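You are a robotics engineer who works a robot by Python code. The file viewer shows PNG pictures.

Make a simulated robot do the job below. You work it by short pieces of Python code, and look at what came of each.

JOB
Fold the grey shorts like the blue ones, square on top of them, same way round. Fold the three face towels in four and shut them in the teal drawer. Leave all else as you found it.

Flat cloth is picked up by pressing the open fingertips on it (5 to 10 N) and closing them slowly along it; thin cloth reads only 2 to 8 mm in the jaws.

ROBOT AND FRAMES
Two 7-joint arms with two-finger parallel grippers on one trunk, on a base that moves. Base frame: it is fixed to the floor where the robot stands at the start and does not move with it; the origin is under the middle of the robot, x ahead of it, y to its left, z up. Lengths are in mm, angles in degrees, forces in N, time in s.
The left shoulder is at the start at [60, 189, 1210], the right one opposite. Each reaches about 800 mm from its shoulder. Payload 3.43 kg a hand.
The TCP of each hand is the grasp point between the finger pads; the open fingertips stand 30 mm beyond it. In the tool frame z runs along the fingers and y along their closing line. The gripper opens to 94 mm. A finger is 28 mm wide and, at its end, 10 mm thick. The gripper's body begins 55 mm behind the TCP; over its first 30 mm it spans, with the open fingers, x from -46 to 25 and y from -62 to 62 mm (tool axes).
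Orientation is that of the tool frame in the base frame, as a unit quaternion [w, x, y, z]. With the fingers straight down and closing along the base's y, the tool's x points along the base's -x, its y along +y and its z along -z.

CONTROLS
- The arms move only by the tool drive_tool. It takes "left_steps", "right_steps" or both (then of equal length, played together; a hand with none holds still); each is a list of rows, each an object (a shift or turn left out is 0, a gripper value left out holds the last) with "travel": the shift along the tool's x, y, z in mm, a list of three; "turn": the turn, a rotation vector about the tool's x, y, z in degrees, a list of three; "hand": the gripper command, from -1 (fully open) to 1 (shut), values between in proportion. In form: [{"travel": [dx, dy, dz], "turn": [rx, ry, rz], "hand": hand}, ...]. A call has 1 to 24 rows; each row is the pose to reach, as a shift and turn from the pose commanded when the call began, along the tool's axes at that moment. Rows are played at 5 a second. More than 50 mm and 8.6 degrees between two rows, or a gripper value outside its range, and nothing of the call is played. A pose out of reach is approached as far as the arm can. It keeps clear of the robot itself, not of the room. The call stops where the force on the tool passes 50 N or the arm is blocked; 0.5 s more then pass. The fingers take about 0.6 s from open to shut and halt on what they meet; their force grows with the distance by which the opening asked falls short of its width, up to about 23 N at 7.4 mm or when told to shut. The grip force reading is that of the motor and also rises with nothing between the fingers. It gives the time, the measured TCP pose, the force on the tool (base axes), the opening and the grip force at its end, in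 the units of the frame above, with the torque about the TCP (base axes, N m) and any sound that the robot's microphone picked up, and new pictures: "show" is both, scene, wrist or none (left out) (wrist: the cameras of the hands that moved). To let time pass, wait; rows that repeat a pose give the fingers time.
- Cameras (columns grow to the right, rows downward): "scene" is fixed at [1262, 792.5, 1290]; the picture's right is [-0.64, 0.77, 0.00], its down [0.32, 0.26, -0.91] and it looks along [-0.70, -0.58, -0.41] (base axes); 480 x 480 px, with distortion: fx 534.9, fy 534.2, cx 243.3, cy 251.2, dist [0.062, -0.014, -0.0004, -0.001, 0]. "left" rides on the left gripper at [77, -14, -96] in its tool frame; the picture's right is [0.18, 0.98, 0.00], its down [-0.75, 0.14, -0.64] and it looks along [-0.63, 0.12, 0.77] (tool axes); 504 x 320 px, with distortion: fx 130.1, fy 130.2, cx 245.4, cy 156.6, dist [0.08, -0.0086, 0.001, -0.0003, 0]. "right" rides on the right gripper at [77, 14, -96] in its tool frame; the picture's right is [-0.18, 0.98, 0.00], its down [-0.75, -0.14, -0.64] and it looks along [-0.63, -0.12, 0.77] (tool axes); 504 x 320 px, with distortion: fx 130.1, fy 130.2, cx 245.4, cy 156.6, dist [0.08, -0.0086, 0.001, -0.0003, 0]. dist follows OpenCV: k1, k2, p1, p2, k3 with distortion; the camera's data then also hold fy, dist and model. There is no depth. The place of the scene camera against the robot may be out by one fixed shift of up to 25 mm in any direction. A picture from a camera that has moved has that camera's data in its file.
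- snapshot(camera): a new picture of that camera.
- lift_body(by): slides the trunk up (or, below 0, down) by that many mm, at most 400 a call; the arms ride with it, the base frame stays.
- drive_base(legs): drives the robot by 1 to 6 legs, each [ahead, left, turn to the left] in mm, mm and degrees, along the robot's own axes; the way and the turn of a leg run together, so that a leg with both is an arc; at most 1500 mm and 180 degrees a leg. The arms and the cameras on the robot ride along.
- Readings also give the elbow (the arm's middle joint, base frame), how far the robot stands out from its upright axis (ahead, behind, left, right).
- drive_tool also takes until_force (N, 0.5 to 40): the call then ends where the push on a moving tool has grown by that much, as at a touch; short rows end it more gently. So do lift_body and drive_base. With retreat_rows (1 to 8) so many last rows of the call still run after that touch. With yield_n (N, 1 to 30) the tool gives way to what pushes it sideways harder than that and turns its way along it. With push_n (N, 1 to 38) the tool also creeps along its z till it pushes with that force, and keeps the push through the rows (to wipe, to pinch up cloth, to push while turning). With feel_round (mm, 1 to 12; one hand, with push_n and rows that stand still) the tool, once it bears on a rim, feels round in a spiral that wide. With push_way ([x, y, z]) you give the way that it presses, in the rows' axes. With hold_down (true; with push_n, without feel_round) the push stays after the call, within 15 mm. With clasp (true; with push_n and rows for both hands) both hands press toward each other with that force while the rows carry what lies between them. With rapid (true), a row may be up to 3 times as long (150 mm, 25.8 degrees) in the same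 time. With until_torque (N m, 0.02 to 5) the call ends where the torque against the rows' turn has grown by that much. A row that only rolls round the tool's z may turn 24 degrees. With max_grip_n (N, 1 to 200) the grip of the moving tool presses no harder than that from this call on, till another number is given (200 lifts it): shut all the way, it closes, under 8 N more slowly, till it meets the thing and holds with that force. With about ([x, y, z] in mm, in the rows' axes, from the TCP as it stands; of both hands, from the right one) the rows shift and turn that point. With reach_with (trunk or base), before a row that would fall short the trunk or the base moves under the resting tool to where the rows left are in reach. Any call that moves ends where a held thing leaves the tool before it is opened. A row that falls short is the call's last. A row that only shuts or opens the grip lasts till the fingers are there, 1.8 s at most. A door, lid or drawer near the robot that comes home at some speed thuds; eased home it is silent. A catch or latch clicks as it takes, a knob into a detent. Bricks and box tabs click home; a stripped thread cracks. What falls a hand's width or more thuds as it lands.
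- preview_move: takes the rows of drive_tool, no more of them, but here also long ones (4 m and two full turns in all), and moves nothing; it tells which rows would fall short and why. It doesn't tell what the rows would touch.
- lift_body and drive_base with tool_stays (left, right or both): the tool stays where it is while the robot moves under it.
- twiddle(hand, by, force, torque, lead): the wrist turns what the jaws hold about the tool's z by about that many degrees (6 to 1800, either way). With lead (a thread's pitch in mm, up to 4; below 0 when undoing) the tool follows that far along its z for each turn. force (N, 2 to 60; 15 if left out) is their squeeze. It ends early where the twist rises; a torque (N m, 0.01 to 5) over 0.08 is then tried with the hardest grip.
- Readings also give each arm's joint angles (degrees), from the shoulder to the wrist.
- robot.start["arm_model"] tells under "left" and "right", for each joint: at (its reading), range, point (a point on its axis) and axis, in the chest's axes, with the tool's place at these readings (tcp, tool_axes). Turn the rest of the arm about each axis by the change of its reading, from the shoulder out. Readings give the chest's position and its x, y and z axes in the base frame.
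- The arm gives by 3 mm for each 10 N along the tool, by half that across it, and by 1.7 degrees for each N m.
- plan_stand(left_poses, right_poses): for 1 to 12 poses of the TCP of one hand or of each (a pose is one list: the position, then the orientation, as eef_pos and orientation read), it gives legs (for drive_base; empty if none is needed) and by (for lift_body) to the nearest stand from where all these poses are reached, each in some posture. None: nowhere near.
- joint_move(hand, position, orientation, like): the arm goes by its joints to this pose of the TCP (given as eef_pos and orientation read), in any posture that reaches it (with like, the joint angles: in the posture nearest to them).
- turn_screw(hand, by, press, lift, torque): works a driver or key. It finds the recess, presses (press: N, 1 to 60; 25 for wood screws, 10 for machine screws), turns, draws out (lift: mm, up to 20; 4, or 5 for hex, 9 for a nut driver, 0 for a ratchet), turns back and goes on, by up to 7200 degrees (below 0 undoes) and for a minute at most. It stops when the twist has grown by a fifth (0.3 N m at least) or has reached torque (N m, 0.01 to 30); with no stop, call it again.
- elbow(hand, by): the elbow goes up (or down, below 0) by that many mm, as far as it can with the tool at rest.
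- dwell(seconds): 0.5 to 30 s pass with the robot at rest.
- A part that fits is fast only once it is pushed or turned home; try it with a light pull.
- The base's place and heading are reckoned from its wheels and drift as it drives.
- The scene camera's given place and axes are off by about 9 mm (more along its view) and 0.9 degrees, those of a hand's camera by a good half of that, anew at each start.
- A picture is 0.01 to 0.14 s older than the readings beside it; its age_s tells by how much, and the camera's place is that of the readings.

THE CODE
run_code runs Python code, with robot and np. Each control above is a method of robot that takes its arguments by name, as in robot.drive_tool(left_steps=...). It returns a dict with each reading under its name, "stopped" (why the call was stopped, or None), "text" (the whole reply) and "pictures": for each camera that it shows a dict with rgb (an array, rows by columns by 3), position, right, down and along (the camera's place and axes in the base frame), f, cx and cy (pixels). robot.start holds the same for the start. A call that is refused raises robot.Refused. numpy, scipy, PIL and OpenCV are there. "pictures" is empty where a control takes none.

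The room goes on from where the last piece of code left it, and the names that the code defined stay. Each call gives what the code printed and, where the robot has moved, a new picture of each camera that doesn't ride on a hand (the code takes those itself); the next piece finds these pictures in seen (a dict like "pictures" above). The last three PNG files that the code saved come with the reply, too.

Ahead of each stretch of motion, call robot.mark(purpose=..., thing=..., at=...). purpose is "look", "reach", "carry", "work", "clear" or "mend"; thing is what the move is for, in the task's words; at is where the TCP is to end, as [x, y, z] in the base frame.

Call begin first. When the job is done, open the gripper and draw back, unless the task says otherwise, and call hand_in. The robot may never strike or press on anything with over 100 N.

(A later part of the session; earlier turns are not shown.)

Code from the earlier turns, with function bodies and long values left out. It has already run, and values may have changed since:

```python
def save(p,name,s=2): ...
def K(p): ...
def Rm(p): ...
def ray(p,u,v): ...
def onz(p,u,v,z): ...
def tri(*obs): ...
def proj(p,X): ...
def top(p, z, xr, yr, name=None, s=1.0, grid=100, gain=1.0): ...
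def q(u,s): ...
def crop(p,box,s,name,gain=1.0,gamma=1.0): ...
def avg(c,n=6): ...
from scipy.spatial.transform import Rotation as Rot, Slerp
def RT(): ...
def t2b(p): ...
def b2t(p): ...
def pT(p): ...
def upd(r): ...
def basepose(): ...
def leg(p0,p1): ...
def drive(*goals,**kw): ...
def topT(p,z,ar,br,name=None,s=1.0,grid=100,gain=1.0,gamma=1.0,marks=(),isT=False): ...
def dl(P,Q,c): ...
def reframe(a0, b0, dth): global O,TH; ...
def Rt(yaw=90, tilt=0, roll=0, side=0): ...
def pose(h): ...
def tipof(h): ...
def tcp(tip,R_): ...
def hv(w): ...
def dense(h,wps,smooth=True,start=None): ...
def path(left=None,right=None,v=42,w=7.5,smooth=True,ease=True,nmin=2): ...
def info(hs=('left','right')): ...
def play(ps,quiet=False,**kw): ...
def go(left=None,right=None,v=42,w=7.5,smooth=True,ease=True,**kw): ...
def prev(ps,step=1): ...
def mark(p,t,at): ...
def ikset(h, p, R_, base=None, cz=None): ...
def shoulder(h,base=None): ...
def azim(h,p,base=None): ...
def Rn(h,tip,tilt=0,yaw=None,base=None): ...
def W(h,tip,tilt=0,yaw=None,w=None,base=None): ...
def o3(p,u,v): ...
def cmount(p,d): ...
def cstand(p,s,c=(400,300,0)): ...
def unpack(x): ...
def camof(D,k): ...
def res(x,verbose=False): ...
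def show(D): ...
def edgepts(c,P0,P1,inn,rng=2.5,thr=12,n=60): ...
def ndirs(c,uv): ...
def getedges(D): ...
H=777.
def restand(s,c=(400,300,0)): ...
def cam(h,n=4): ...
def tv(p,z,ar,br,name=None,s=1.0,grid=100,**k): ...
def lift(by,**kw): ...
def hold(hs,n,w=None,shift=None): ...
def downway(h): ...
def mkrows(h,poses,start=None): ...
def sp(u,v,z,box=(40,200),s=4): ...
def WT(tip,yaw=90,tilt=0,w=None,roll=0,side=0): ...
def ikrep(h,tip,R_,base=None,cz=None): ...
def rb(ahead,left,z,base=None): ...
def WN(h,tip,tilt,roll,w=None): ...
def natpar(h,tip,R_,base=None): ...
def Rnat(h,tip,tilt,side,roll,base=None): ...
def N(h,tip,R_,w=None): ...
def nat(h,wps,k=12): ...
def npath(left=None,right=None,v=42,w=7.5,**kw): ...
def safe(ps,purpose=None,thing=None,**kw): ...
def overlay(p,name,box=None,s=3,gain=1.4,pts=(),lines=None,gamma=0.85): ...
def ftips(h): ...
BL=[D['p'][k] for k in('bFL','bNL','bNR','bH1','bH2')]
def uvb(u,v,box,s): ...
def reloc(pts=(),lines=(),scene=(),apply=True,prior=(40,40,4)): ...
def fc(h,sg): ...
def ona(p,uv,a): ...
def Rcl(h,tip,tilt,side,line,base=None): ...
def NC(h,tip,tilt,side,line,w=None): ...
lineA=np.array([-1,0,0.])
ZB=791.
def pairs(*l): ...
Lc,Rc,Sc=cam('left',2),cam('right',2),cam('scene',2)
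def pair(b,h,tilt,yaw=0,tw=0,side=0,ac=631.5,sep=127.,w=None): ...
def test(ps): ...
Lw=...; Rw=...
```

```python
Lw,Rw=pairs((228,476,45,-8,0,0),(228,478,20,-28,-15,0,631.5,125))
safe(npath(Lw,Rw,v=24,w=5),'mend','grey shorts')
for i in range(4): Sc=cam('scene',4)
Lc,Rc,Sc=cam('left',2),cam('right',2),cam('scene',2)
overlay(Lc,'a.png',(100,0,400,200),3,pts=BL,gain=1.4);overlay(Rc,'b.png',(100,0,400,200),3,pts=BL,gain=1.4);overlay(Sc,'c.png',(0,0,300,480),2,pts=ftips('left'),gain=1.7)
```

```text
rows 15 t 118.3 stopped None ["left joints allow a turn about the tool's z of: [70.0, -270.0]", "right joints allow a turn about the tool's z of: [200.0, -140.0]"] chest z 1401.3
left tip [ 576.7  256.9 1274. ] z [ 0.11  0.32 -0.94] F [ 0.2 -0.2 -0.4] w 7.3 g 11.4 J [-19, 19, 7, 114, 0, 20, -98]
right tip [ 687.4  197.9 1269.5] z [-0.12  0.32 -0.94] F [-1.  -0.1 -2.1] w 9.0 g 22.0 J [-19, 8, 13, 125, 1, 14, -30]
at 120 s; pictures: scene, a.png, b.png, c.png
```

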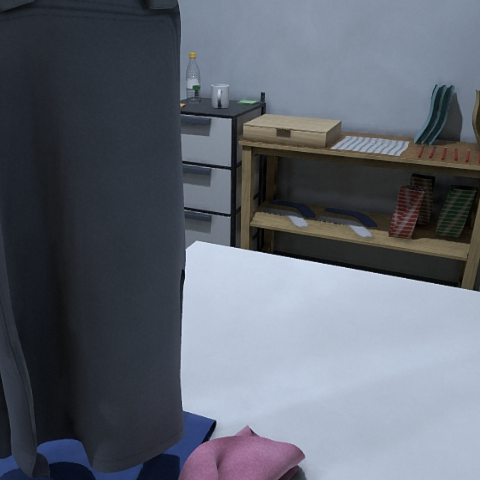

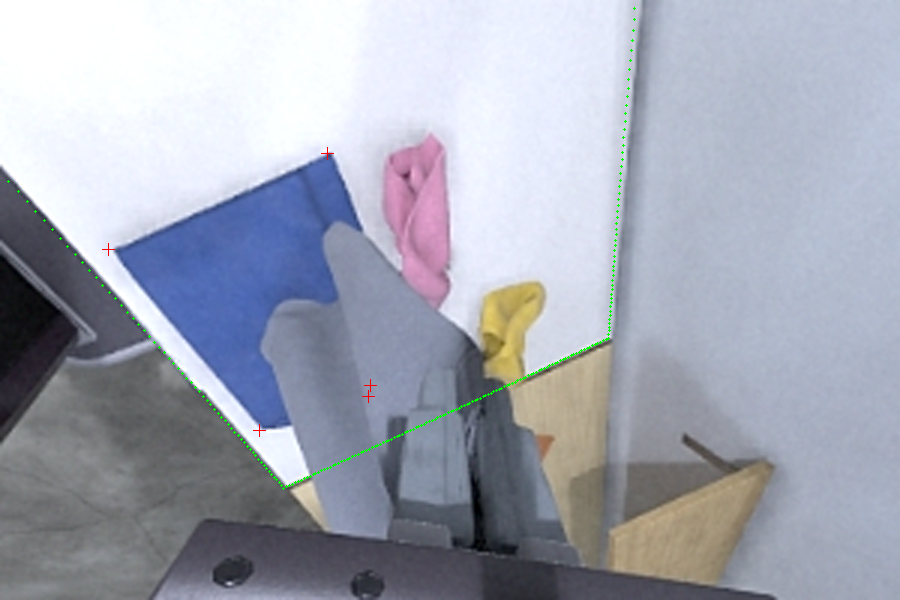

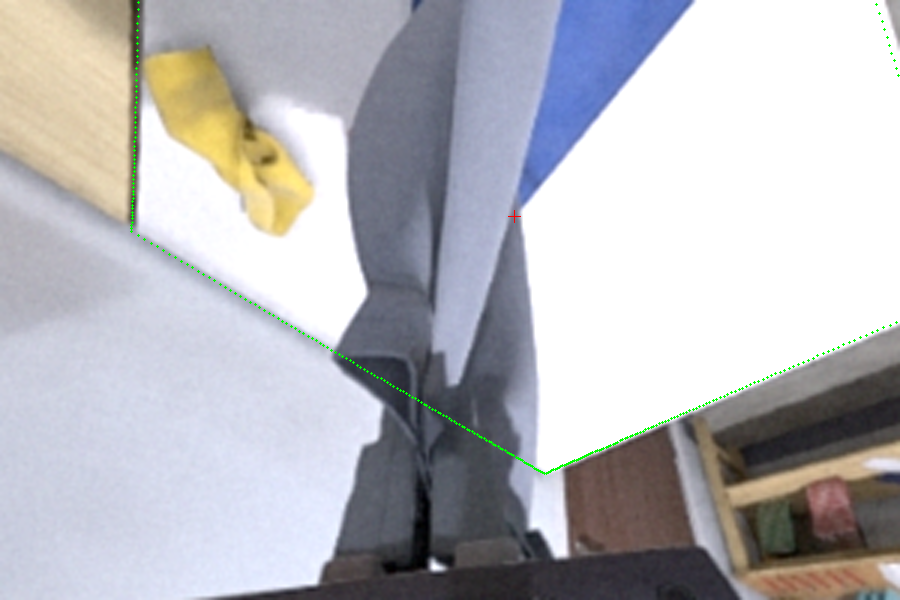

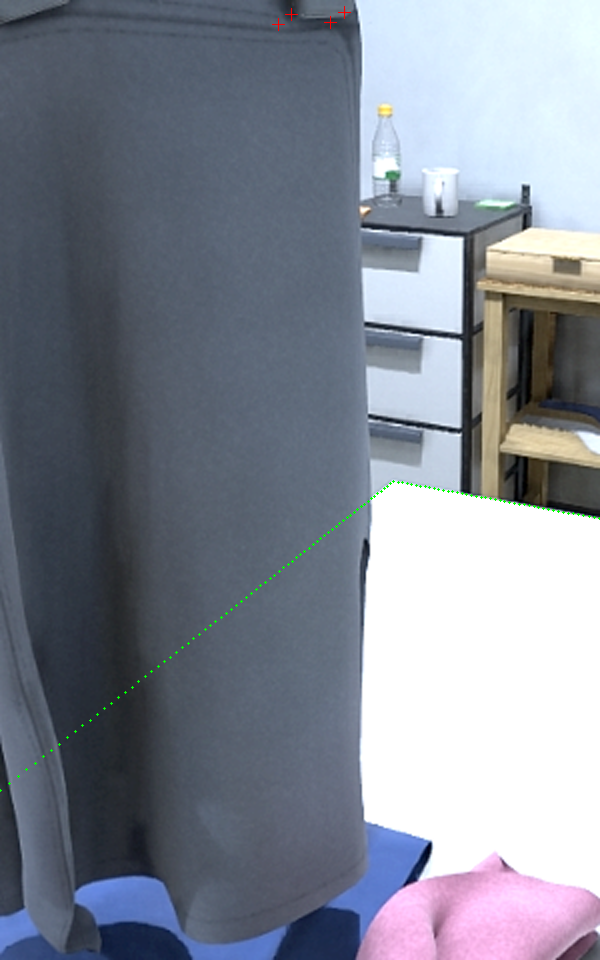

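```python
for u,v in((367,872),(300,915),(215,942),(185,935),(160,880),(120,875),(75,888),(25,915),(40,950),(68,950),(100,950),(0,912)): print(onz(Sc,q(u,2),q(v,2),835).round(0)[:2],end=' ')
print()
for u,v in((337,222),(322,235),(338,300),(285,298),(262,348)): print(onz(Lc,*uvb(u,v,(100,0),3),835).round(0)[:2],end=' ')
```

```text
[634. 302.] [676. 284.] [708. 253.] [710. 236.] [683. 199.] [688. 177.] [705. 161.] [730. 150.] [745. 174.] [740. 187.] [734. 202.] [733. 136.] 
[597. 279.] [603. 257.] [674. 242.] [648. 183.] [692. 124.]
at 120 s; pictures: none, as the robot has not moved
```

```python
def Rin(h,tilt,phi,yaw=0):
    t,f=np.radians([tilt,phi]); z=np.array([np.sin(f),np.cos(f)*np.sin(t),-np.cos(f)*np.cos(t)])
    x=np.array([-1.,0,0])*(1 if h=='left' else -1); x-=z*(x@z); x/=np.linalg.norm(x)
    return Rot.from_euler('z',yaw,degrees=True)*Rot.from_matrix(np.c_[x,np.cross(z,x),z])
def pair2(b,h,tilt,fl=6,fr=-6,ac=631.5,sep=129.,yaw=0,w=None,dz=0):
    u=Rot.from_euler('z',yaw,degrees=True).apply([1,0,0]); c=np.array([ac,b,ZB+h])
    return N('left',c-u*sep/2+[0,0,5],Rin('left',tilt,fl,yaw),w),N('right',c+u*sep/2+[0,0,dz],Rin('right',tilt,fr,yaw),w)
def pairs2(*l):
    x=[pair2(*a) for a in l]; return [a[0] for a in x],[a[1] for a in x]
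Lw,Rw=pairs2((240,478,12,7,7,612,129,0,None,4))
safe(npath(Lw,Rw,v=24,w=5),'mend','grey shorts')
for i in range(4): Sc=cam('scene',4)
Lc,Rc,Sc=cam('left',2),cam('right',2),cam('scene',2)
overlay(Lc,'a.png',(100,0,400,200),3,pts=BL,gain=1.4);overlay(Rc,'b.png',(100,0,400,200),3,pts=BL,gain=1.4);overlay(Sc,'c.png',(0,0,300,480),2,pts=ftips('left'),gain=1.7)
```

```text
rows 10 t 122.8 stopped None ["left joints allow a turn about the tool's z of: [80.0, -250.0]", "right joints allow a turn about the tool's z of: [220.0, -120.0]"] chest z 1401.3
left tip [ 547.5  240.  1273.4] z [ 0.12  0.2  -0.97] F [ 0.8  0.5 -1.1] w 7.3 g 11.5 J [-14, 19, 6, 113, 8, 29, -84]
right tip [ 676.   240.2 1273. ] z [ 0.13  0.2  -0.97] F [-1.2 -0.1 -1.6] w 9.0 g 22.9 J [-25, 22, 7, 107, -19, 38, -49]
at 124 s; pictures: scene, a.png, b.png, c.png
```

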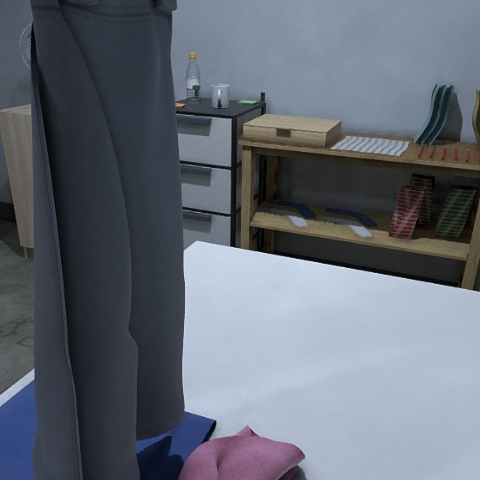

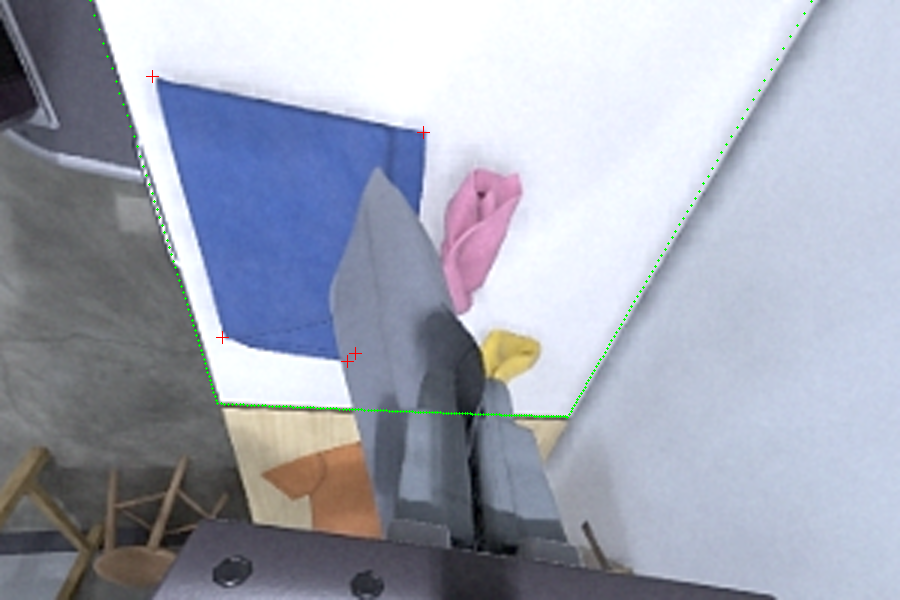

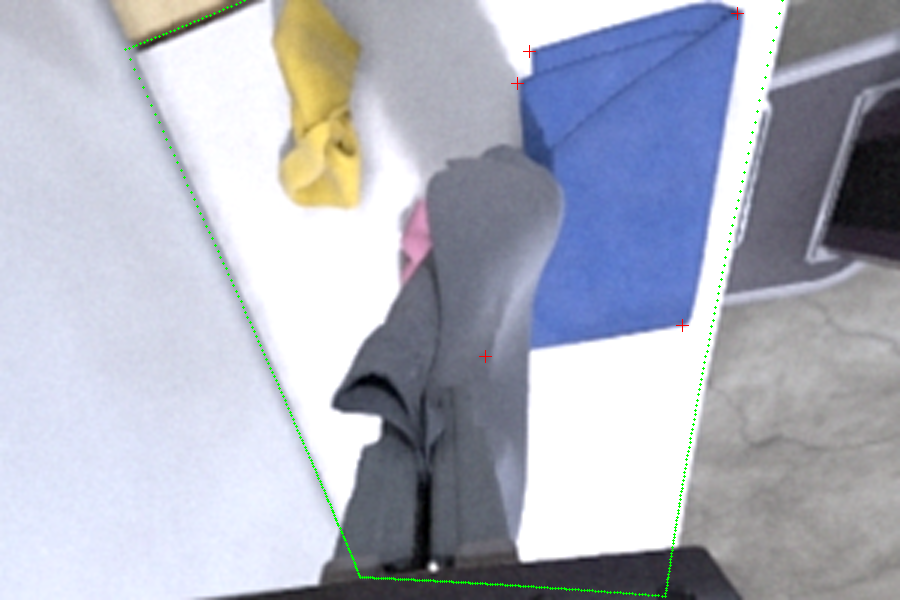

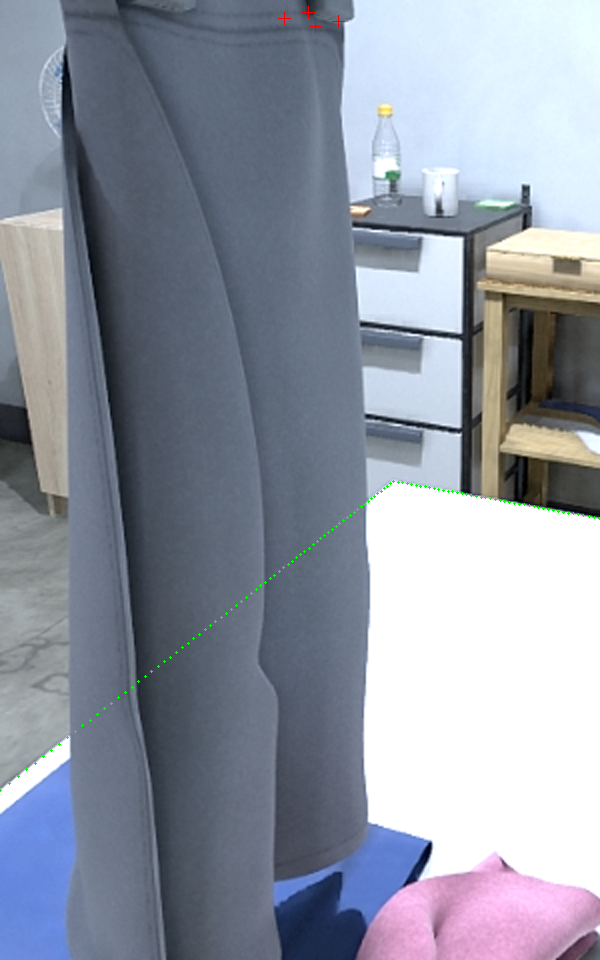

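```python
def pair(b,h,tilt,ac=631.5,sep=128.,side=0,w=None):
    return NC('left',(ac-sep/2,b,ZB+h+5),tilt,side,lineA,w),NC('right',(ac+sep/2,b,ZB+h),tilt,-side*0.8,lineA,w)
Lw,Rw=pairs((240,478,18,610),(240,476,27,610))
safe(npath(Lw,Rw,v=24,w=4),'mend','grey shorts')
for i in range(4): Sc=cam('scene',4)
overlay(Sc,'a.png',(0,0,300,480),1.6,gain=1.7)
Lw,Rw=pairs((238,448,27,611),(222,425,27,624),(172,392,27,664),(125,350,27,692))
safe(npath(Lw,Rw,v=16,w=4),'work','grey shorts')
Lc,Rc,Sc=cam('left',2),cam('right',2),cam('scene',2)
overlay(Lc,'b.png',(100,0,400,200),3,pts=BL,gain=1.4);overlay(Rc,'c.png',(100,0,400,200),3,pts=BL,gain=1.4)
```

```text
rows 7 t 128.5 stopped None ["left joints allow a turn about the tool's z of: [100.0, -250.0]", "right joints allow a turn about the tool's z of: [250.0, -100.0]"] chest z 1401.3
left tip [ 546.   239.8 1272.4] z [ 0.12  0.44 -0.89] F [-0.2  0.5 -0.7] w 7.3 g 11.1 J [-16, 12, 11, 124, -2, 6, -73]
right tip [ 674.   239.7 1267.8] z [-0.15  0.43 -0.89] F [-1.6 -0.5 -1.6] w 9.0 g 23.2 J [-19, 12, 13, 122, 1, 6, -74]
rows 14 t 133.1 stopped None ["left joints allow a turn about the tool's z of: [110.0, -230.0]", "right joints allow a turn about the tool's z of: [250.0, -90.0]"] chest z 1400.9
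left tip [ 628.2  124.6 1145.6] z [ 0.26  0.37 -0.89] F [ 2.3  0.6 -1. ] w 7.4 g 11.6 J [-35, 22, 27, 132, 1, -28, -59]
right tip [ 756.4  124.9 1140.8] z [-0.09  0.44 -0.89] F [-3.9  0.3  0. ] w 9.0 g 22.8 J [-11, 14, 39, 136, 0, -36, -80]
at 133 s; pictures: scene, a.png, b.png, c.png
```

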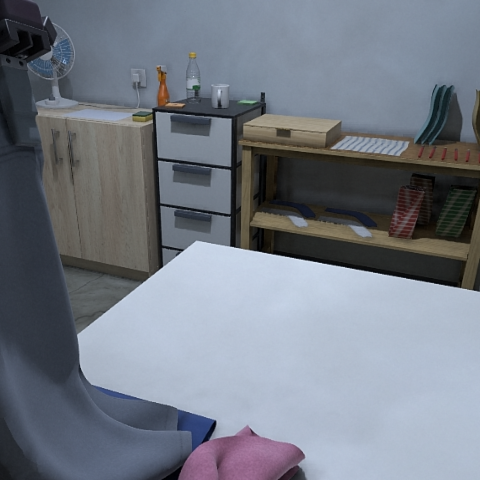

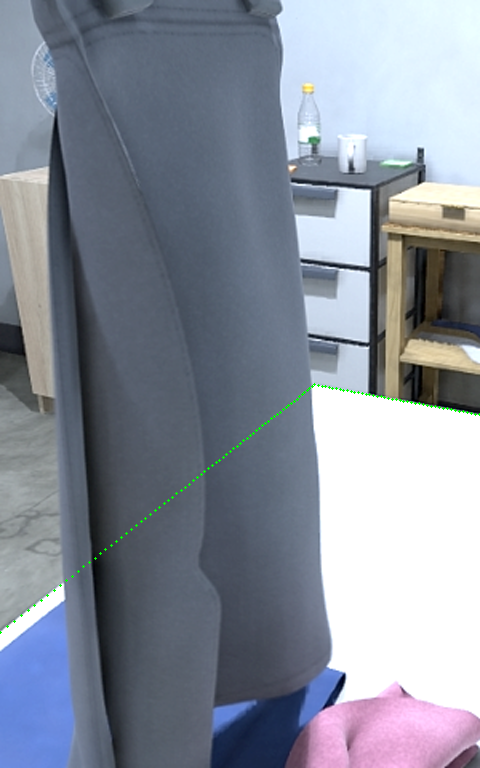

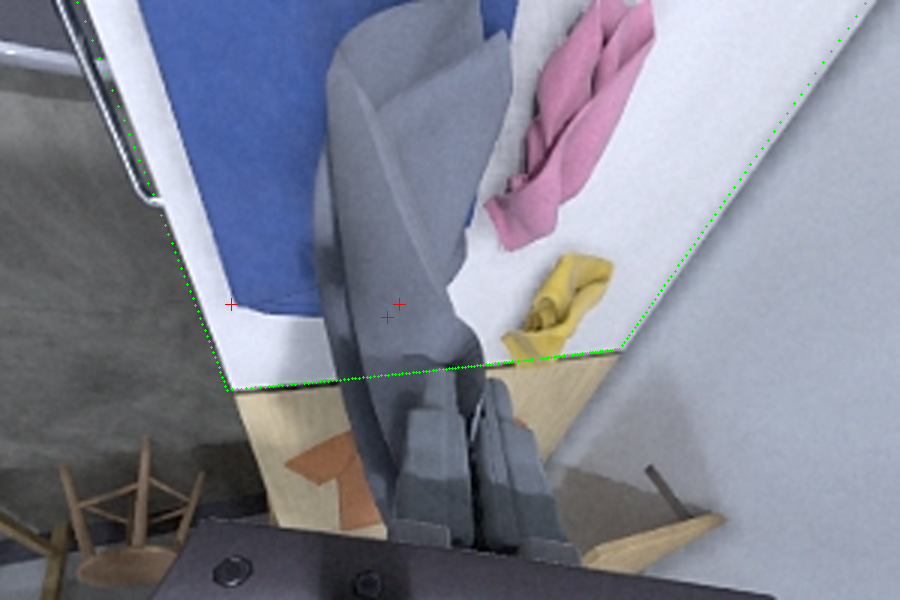

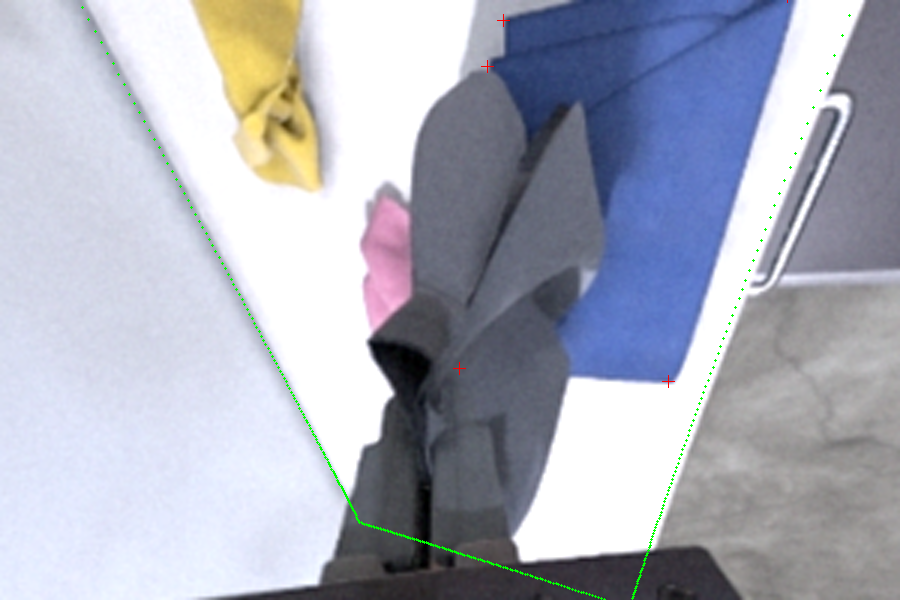

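```python
Rc=cam('right',6);Lc=cam('left',6);Sc=cam('scene',4)
overlay(Rc,'a.png',(200,0,340,140),7,gain=2.0,lines=[]);overlay(Lc,'b.png',(170,0,310,140),7,gain=1.8,lines=[]);overlay(Sc,'c.png',(0,200,240,480),3.5,gain=2.2,lines=[])
```

```text
at 134 s; pictures: a.png, b.png, c.png
```

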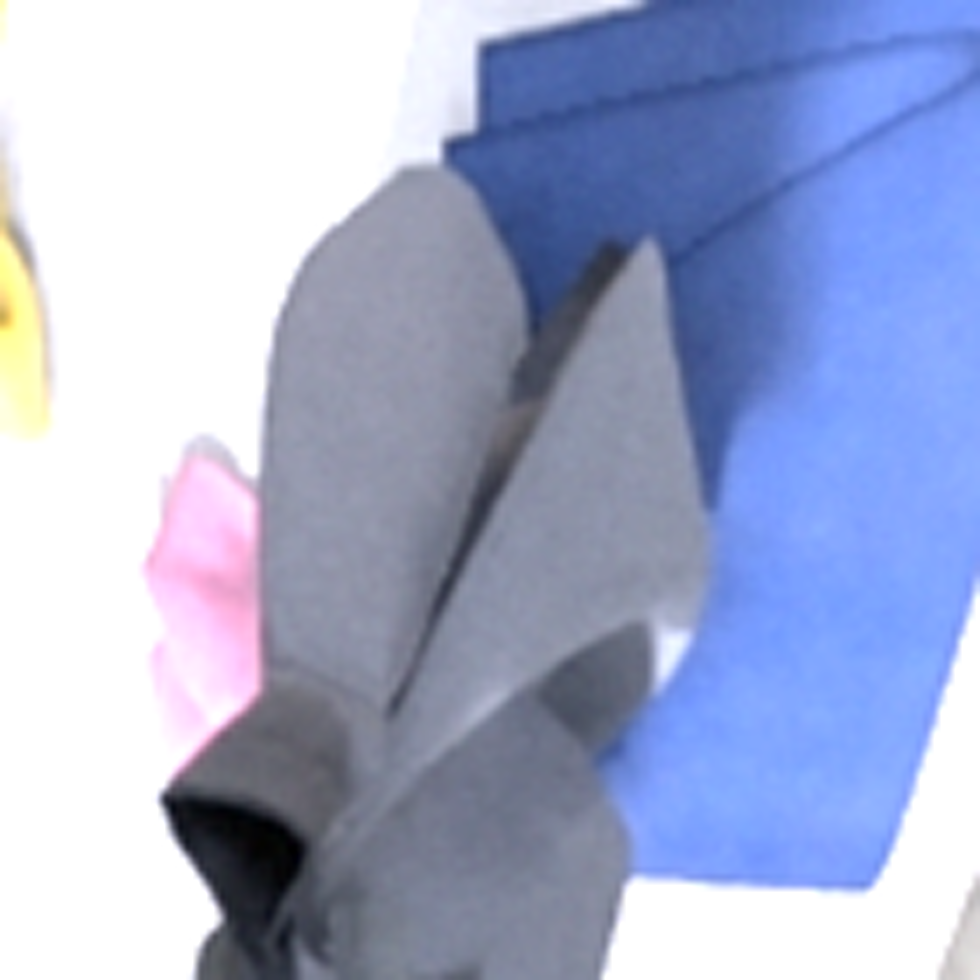

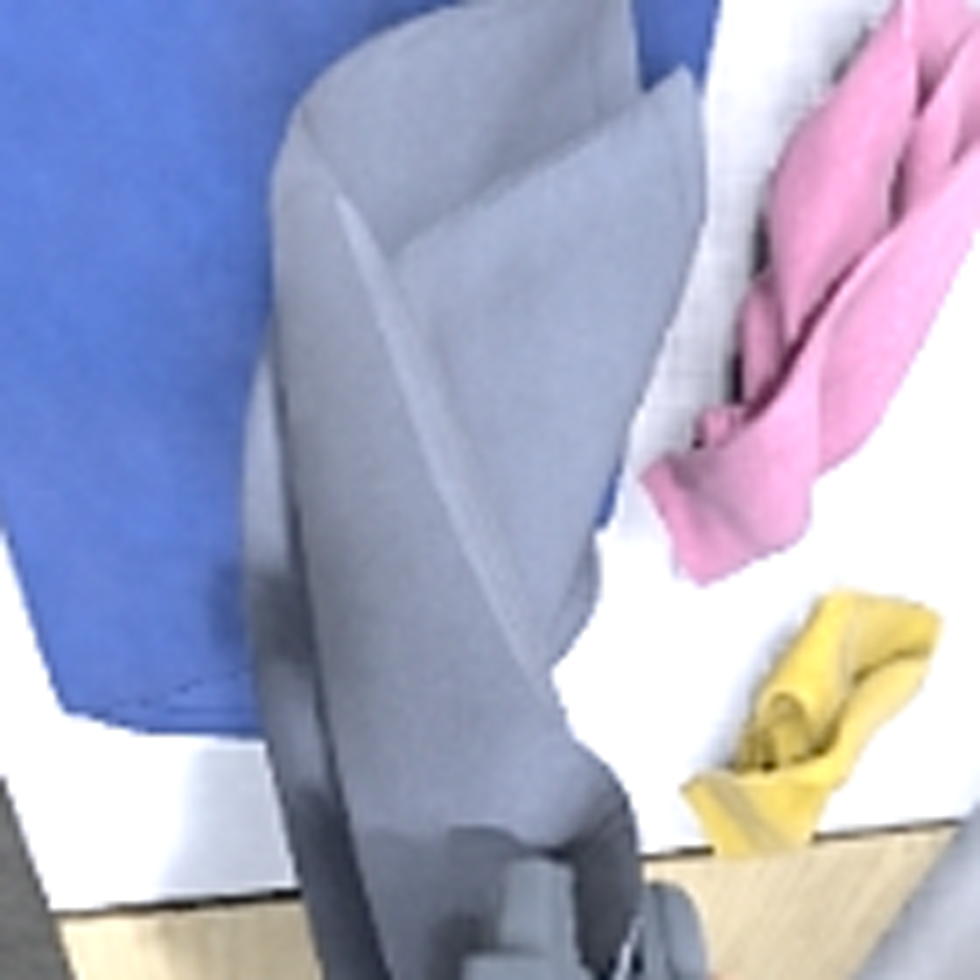

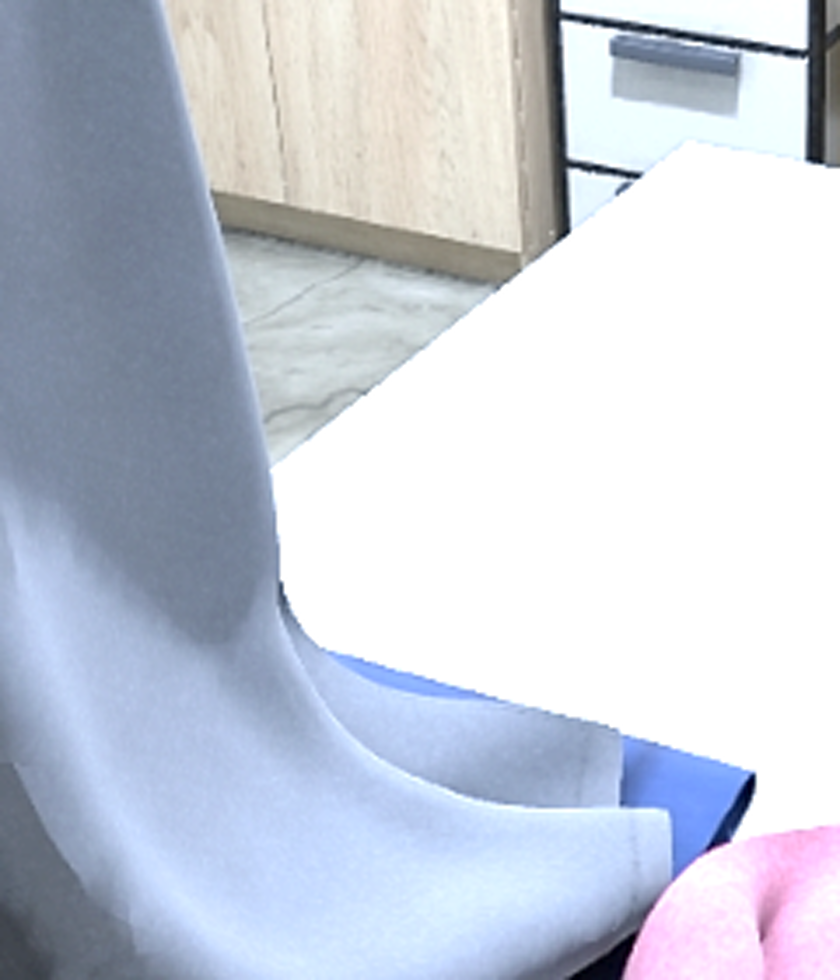

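```python
Lw,Rw=pairs((72,310,17,680),(22,265,8,655))
safe(npath(Lw,Rw,v=16,w=4),'work','grey shorts')
Rc=cam('right',4);Lc=cam('left',4);Sc=cam('scene',4)
overlay(Rc,'a.png',(140,0,340,140),5,gain=1.7,lines=[],pts=BL);overlay(Lc,'b.png',(170,0,370,140),5,gain=1.6,lines=[],pts=BL);overlay(Sc,'c.png',(0,200,240,480),3.5,gain=2.0,lines=[])
```

```text
rows 10 t 136.1 stopped None ["left joints allow a turn about the tool's z of: [120.0, -90.0]", "right joints allow a turn about the tool's z of: [230.0, -110.0]", 'the left forearm leant on something, up to 16 N'] chest z 1400.9
left tip [ 590.6   22.3 1061.7] z [ 0.1   0.1  -0.99] F [ 0.2  0.6 -0.4] w 7.4 g 11.5 J [-41, 32, 36, 128, -1, -24, -48]
right tip [ 719.6   22.7 1056.1] z [-0.06  0.13 -0.99] F [-0.3  0.9 -1. ] w 9.0 g 22.9 J [-28, 27, 47, 128, 1, -31, -63]
at 137 s; pictures: scene, a.png, b.png, c.png
```

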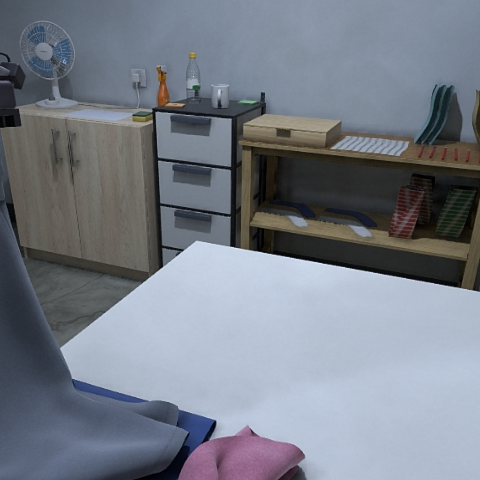

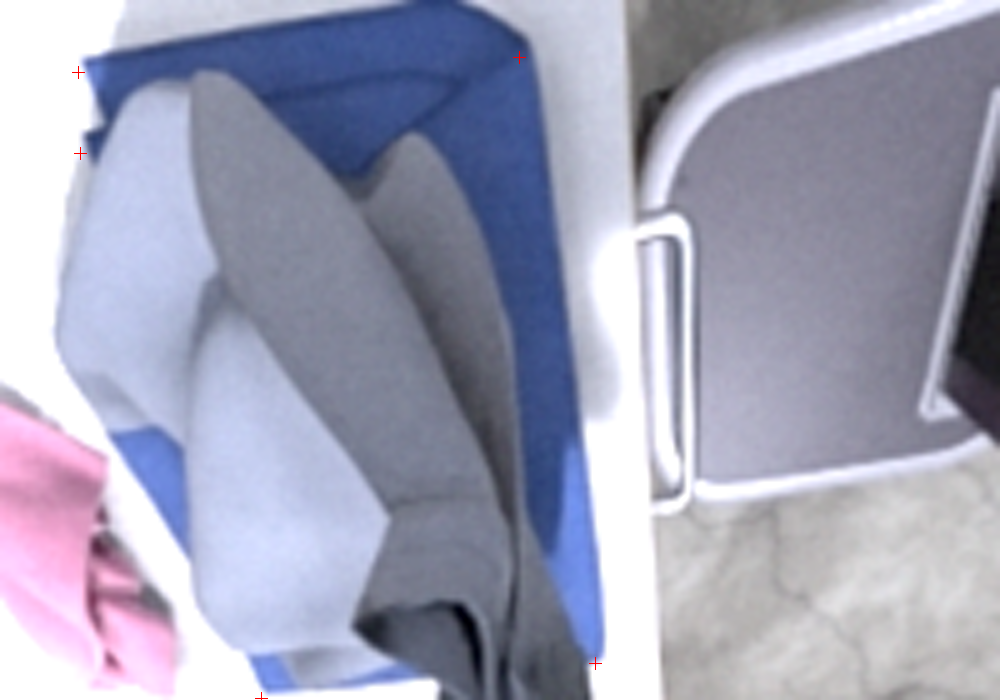

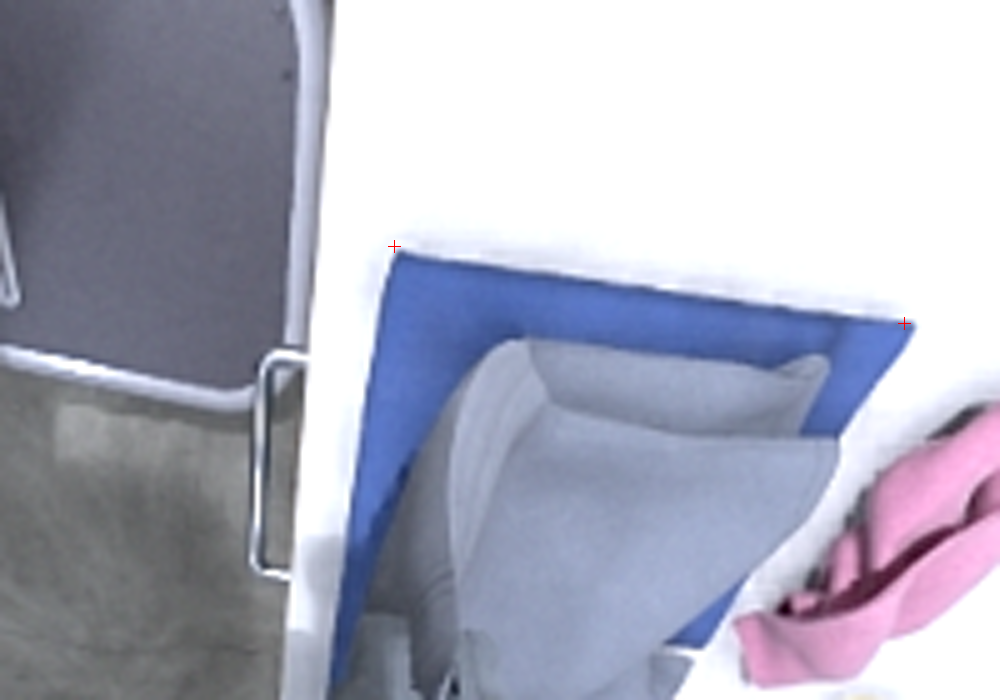

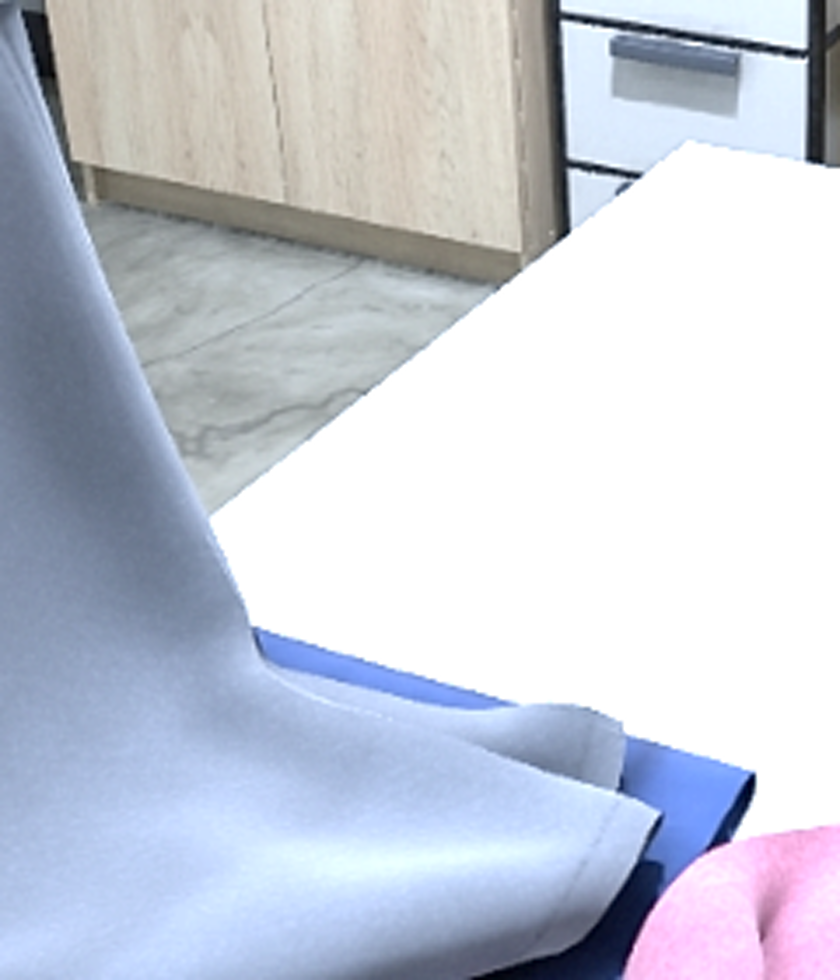

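```python
Lw,Rw=pairs((95,325,10,652),(190,405,10,635),(238,455,6,612),(245,480,3,585))
safe(npath(Lw,Rw,v=26,w=4),'mend','grey shorts')
mark('mend','grey shorts',(340,345,ZB+510))
r=drive((340,-125,90)); info()
for i in range(4): Sc=cam('scene',4)
Rc=cam('right',2);Lc=cam('left',2)
overlay(Rc,'a.png',(0,0,504,220),2.5,gain=1.3,pts=BL);overlay(Lc,'b.png',(0,0,504,220),2.5,gain=1.3,pts=BL);overlay(Sc,'c.png',(150,0,450,480),2,gain=1.8,pts=ftips('left'))
```

```text
rows 14 t 141.4 stopped None ["left joints allow a turn about the tool's z of: [90.0, -250.0]", "right joints allow a turn about the tool's z of: [240.0, -100.0]"] chest z 1407.2
left tip [ 520.5  244.8 1276.7] z [ 0.01  0.05 -1.  ] F [ 0.   0.5 -0.6] w 7.4 g 12.0 J [-13, 23, 9, 102, -1, 44, -77]
right tip [ 647.5  246.1 1268.4] z [-0.02  0.04 -1.  ] F [-0.4  0.3 -1.7] w 9.0 g 22.0 J [-22, 27, 9, 95, 0, 46, -68]
legs [[ 91.8 282.2  -0.3]] stopped None base [ 337.  -122.1   89.9]
left tip [ 232.4  338.5 1275.5] z [ 0.01  0.05 -1.  ] F [ 0.3  0.3 -0.4] w 7.4 g 12.1 J [-13, 23, 9, 102, 0, 44, -77]
right tip [ 360.5  339.9 1268.4] z [-0.02  0.04 -1.  ] F [-0.6  0.5 -1.5] w 9.0 g 22.1 J [-22, 27, 9, 96, 0, 46, -68]
at 145 s; pictures: scene, a.png, b.png, c.png
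```

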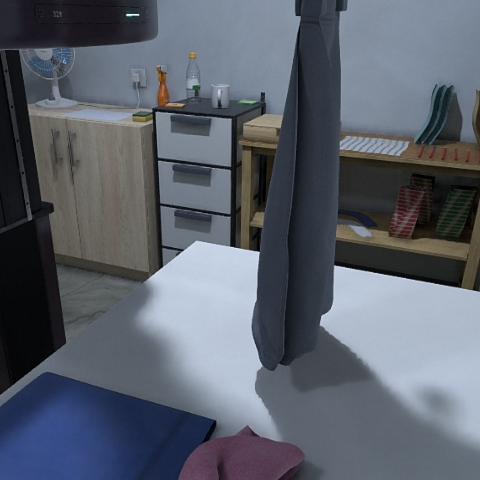

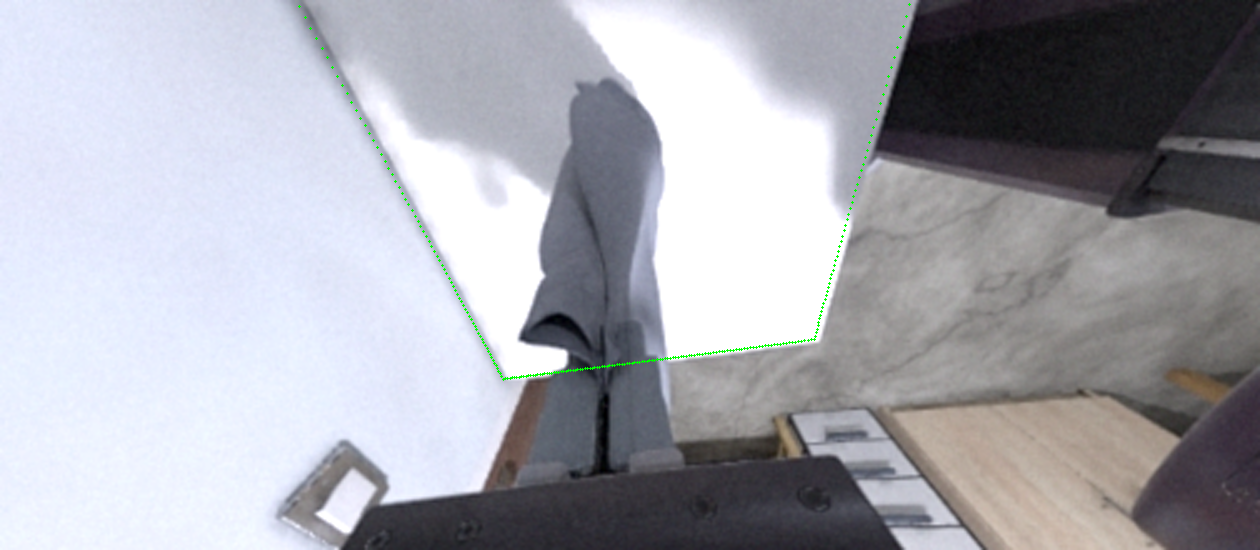

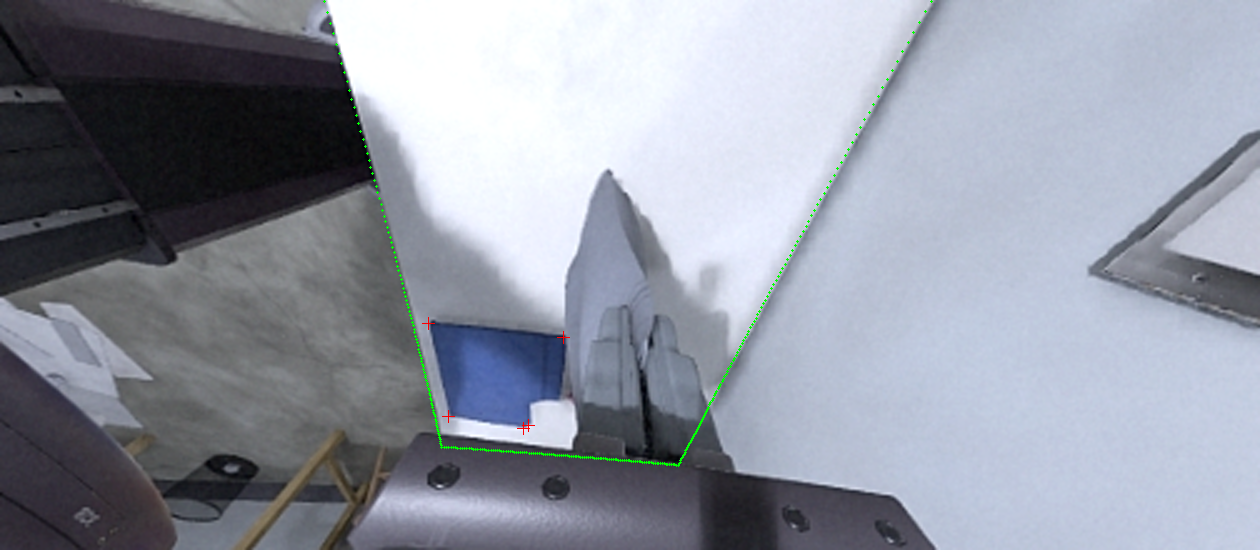

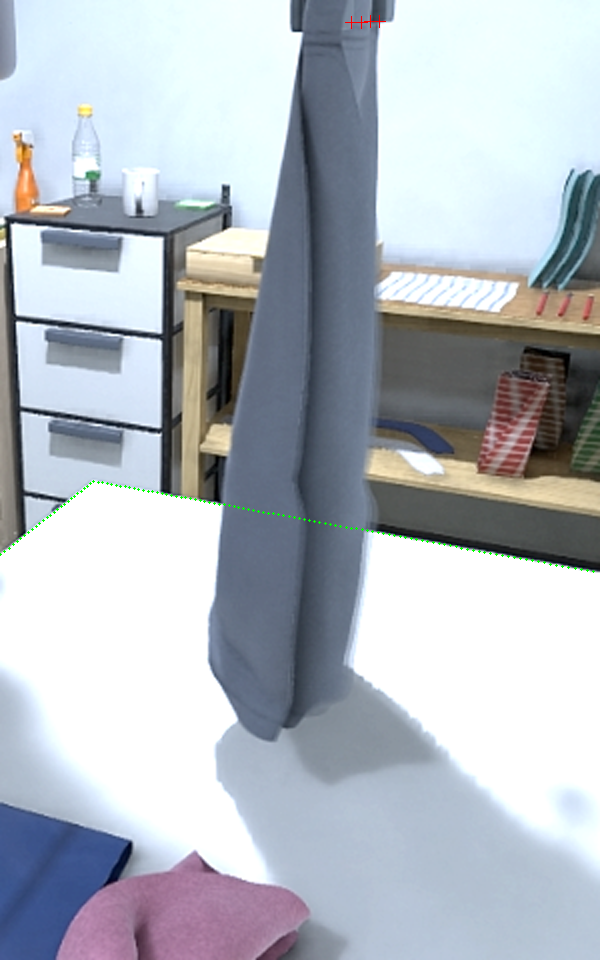

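```python
Lw,Rw=pairs((395,470,10,282),(414,440,13,280),(406,415,16,280),(345,380,22,280),(262,295,26,280))
safe(npath(Lw,Rw,v=18,w=4),'mend','grey shorts')
Rc=cam('right',2);Lc=cam('left',2);Sc=cam('scene',2)
overlay(Rc,'a.png',(100,0,400,180),3.5,gain=1.3,pts=BL);overlay(Lc,'b.png',(100,0,400,180),3.5,gain=1.3,pts=BL);overlay(Sc,'c.png',(150,100,450,420),3,gain=1.8,pts=ftips('left'))
```

```text
rows 19 t 152.8 stopped None ["left joints allow a turn about the tool's z of: [90.0, -250.0]", "right joints allow a turn about the tool's z of: [230.0, -100.0]"] chest z 1405.0
left tip [ 217.3  261.2 1091. ] z [ 0.09  0.43 -0.9 ] F [-0.1  0.4  0.2] w 7.3 g 11.7 J [-13, 20, 50, 115, 2, -31, -79]
right tip [ 345.5  261.4 1085.9] z [-0.21  0.38 -0.9 ] F [-1.5 -0.3 -1.1] w 9.0 g 22.2 J [-29, 33, 33, 117, 0, -29, -64]
at 153 s; pictures: scene, a.png, b.png, c.png
```

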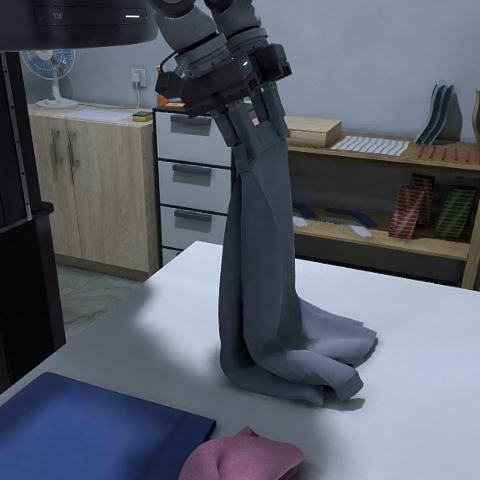

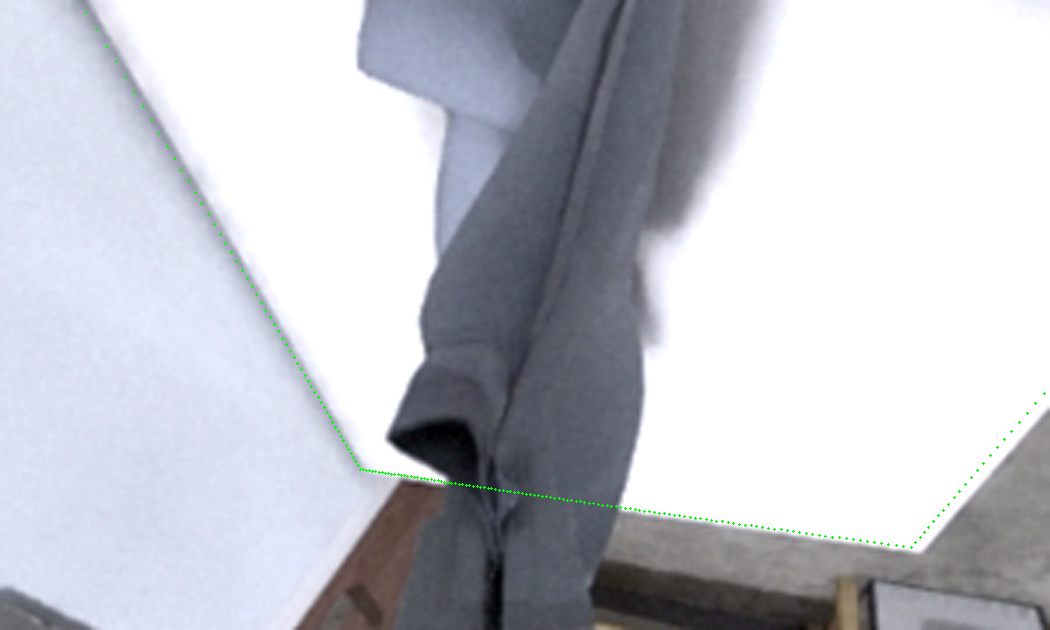

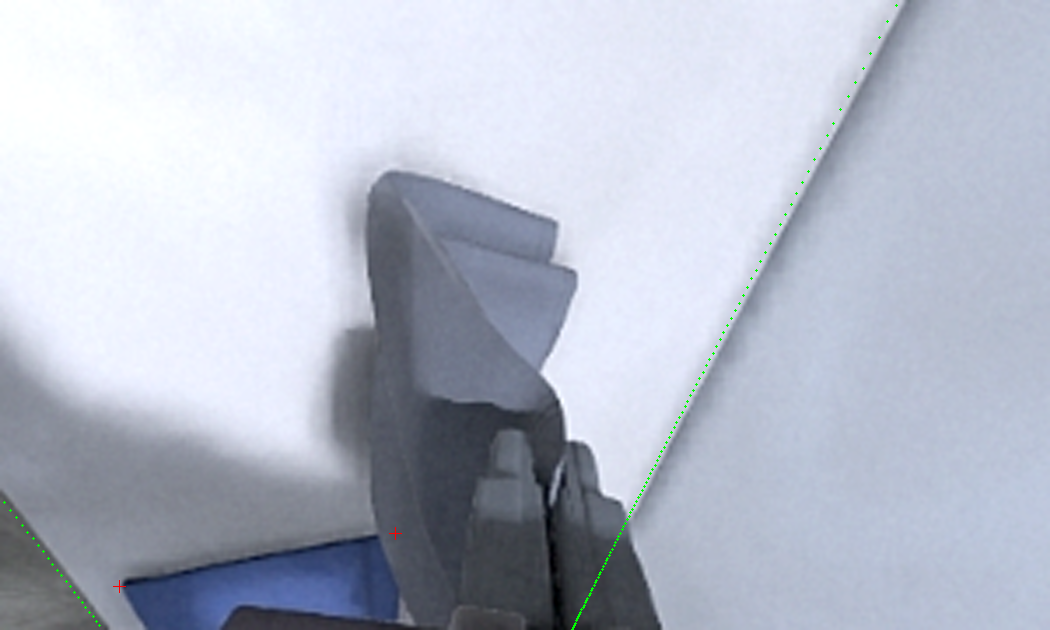

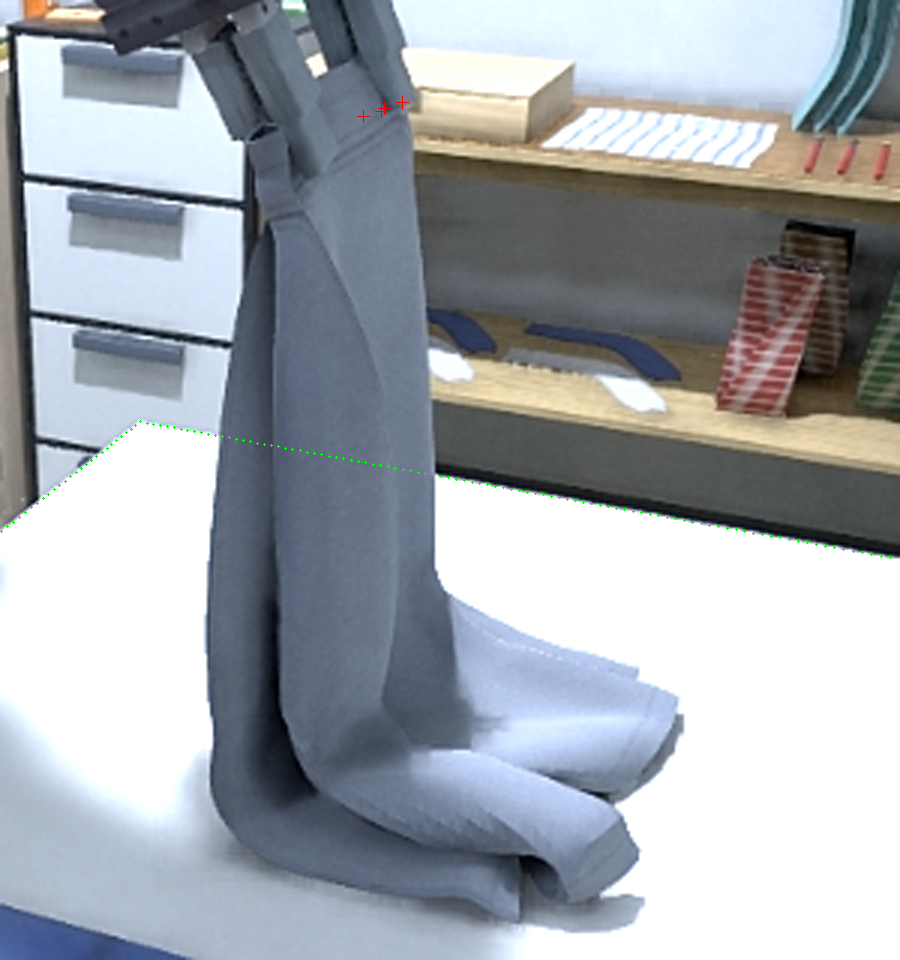

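```python
r=drive((320,-420,90),tool_stays='both'); info()
Lw,Rw=pairs((170,235,34,280),(70,130,48,280,128,3),(12,50,60,280,128,5),(-8,16,68,280,128,6))
safe(npath(Lw,Rw,v=28,w=5),'mend','grey shorts')
Rc=cam('right',2);Lc=cam('left',2);Sc=cam('scene',2)
overlay(Sc,'c.png',(60,200,420,430),3.5,gain=1.5,lines=[]);tv(Sc,H+8,(50,650),(-100,550),'b.png',1.5,50,gain=1.4)
```

```text
legs [[-2.979e+02  1.670e+01  1.000e-01]] stopped None base [ 327.2 -271.2   89.8]
left tip [ 217.7  262.6 1091. ] z [ 0.09  0.43 -0.9 ] F [ 0.1 -0.  -0.2] w 7.3 g 11.7 J [-9, 36, 35, 90, -6, -8, -75]
right tip [ 345.2  262.3 1085.1] z [-0.21  0.38 -0.9 ] F [-1.3 -0.1 -1.2] w 9.0 g 22.5 J [-18, 50, 14, 97, -34, -9, -40]
left hand would fall short: row 13, 14, 15, 16, 17 (row 13: the arm would meet the other arm; short by 20.0 mm and 2.0 degrees; another posture of the arm reaches the last pose; with reach_with the robot looks for a place from which the rows are in reach)
right hand would fall short: row 13, 14 (row 13: the arm would meet the robot's body; short by 3.0 mm and 0.0 degrees; another posture of the arm reaches the last pose; with reach_with the robot looks for a place from which the rows are in reach)
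Traceback (most recent call last):
  File "code63", line 4, in <module>
    safe(npath(Lw,Rw,v=28,w=5),'mend','grey shorts')
    ~~~~^^^^^^^^^^^^^^^^^^^^^^^^^^^^^^^^^^^^^^^^^^^^
  File "code33", line 32, in safe
    if 'every row is in reach' not in t: print(t); raise RuntimeError('not in reach')
                                                   ^^^^^^^^^^^^^^^^^^^^^^^^^^^^^^^^^^
RuntimeError: not in reach
at 157 s; pictures: scene
```

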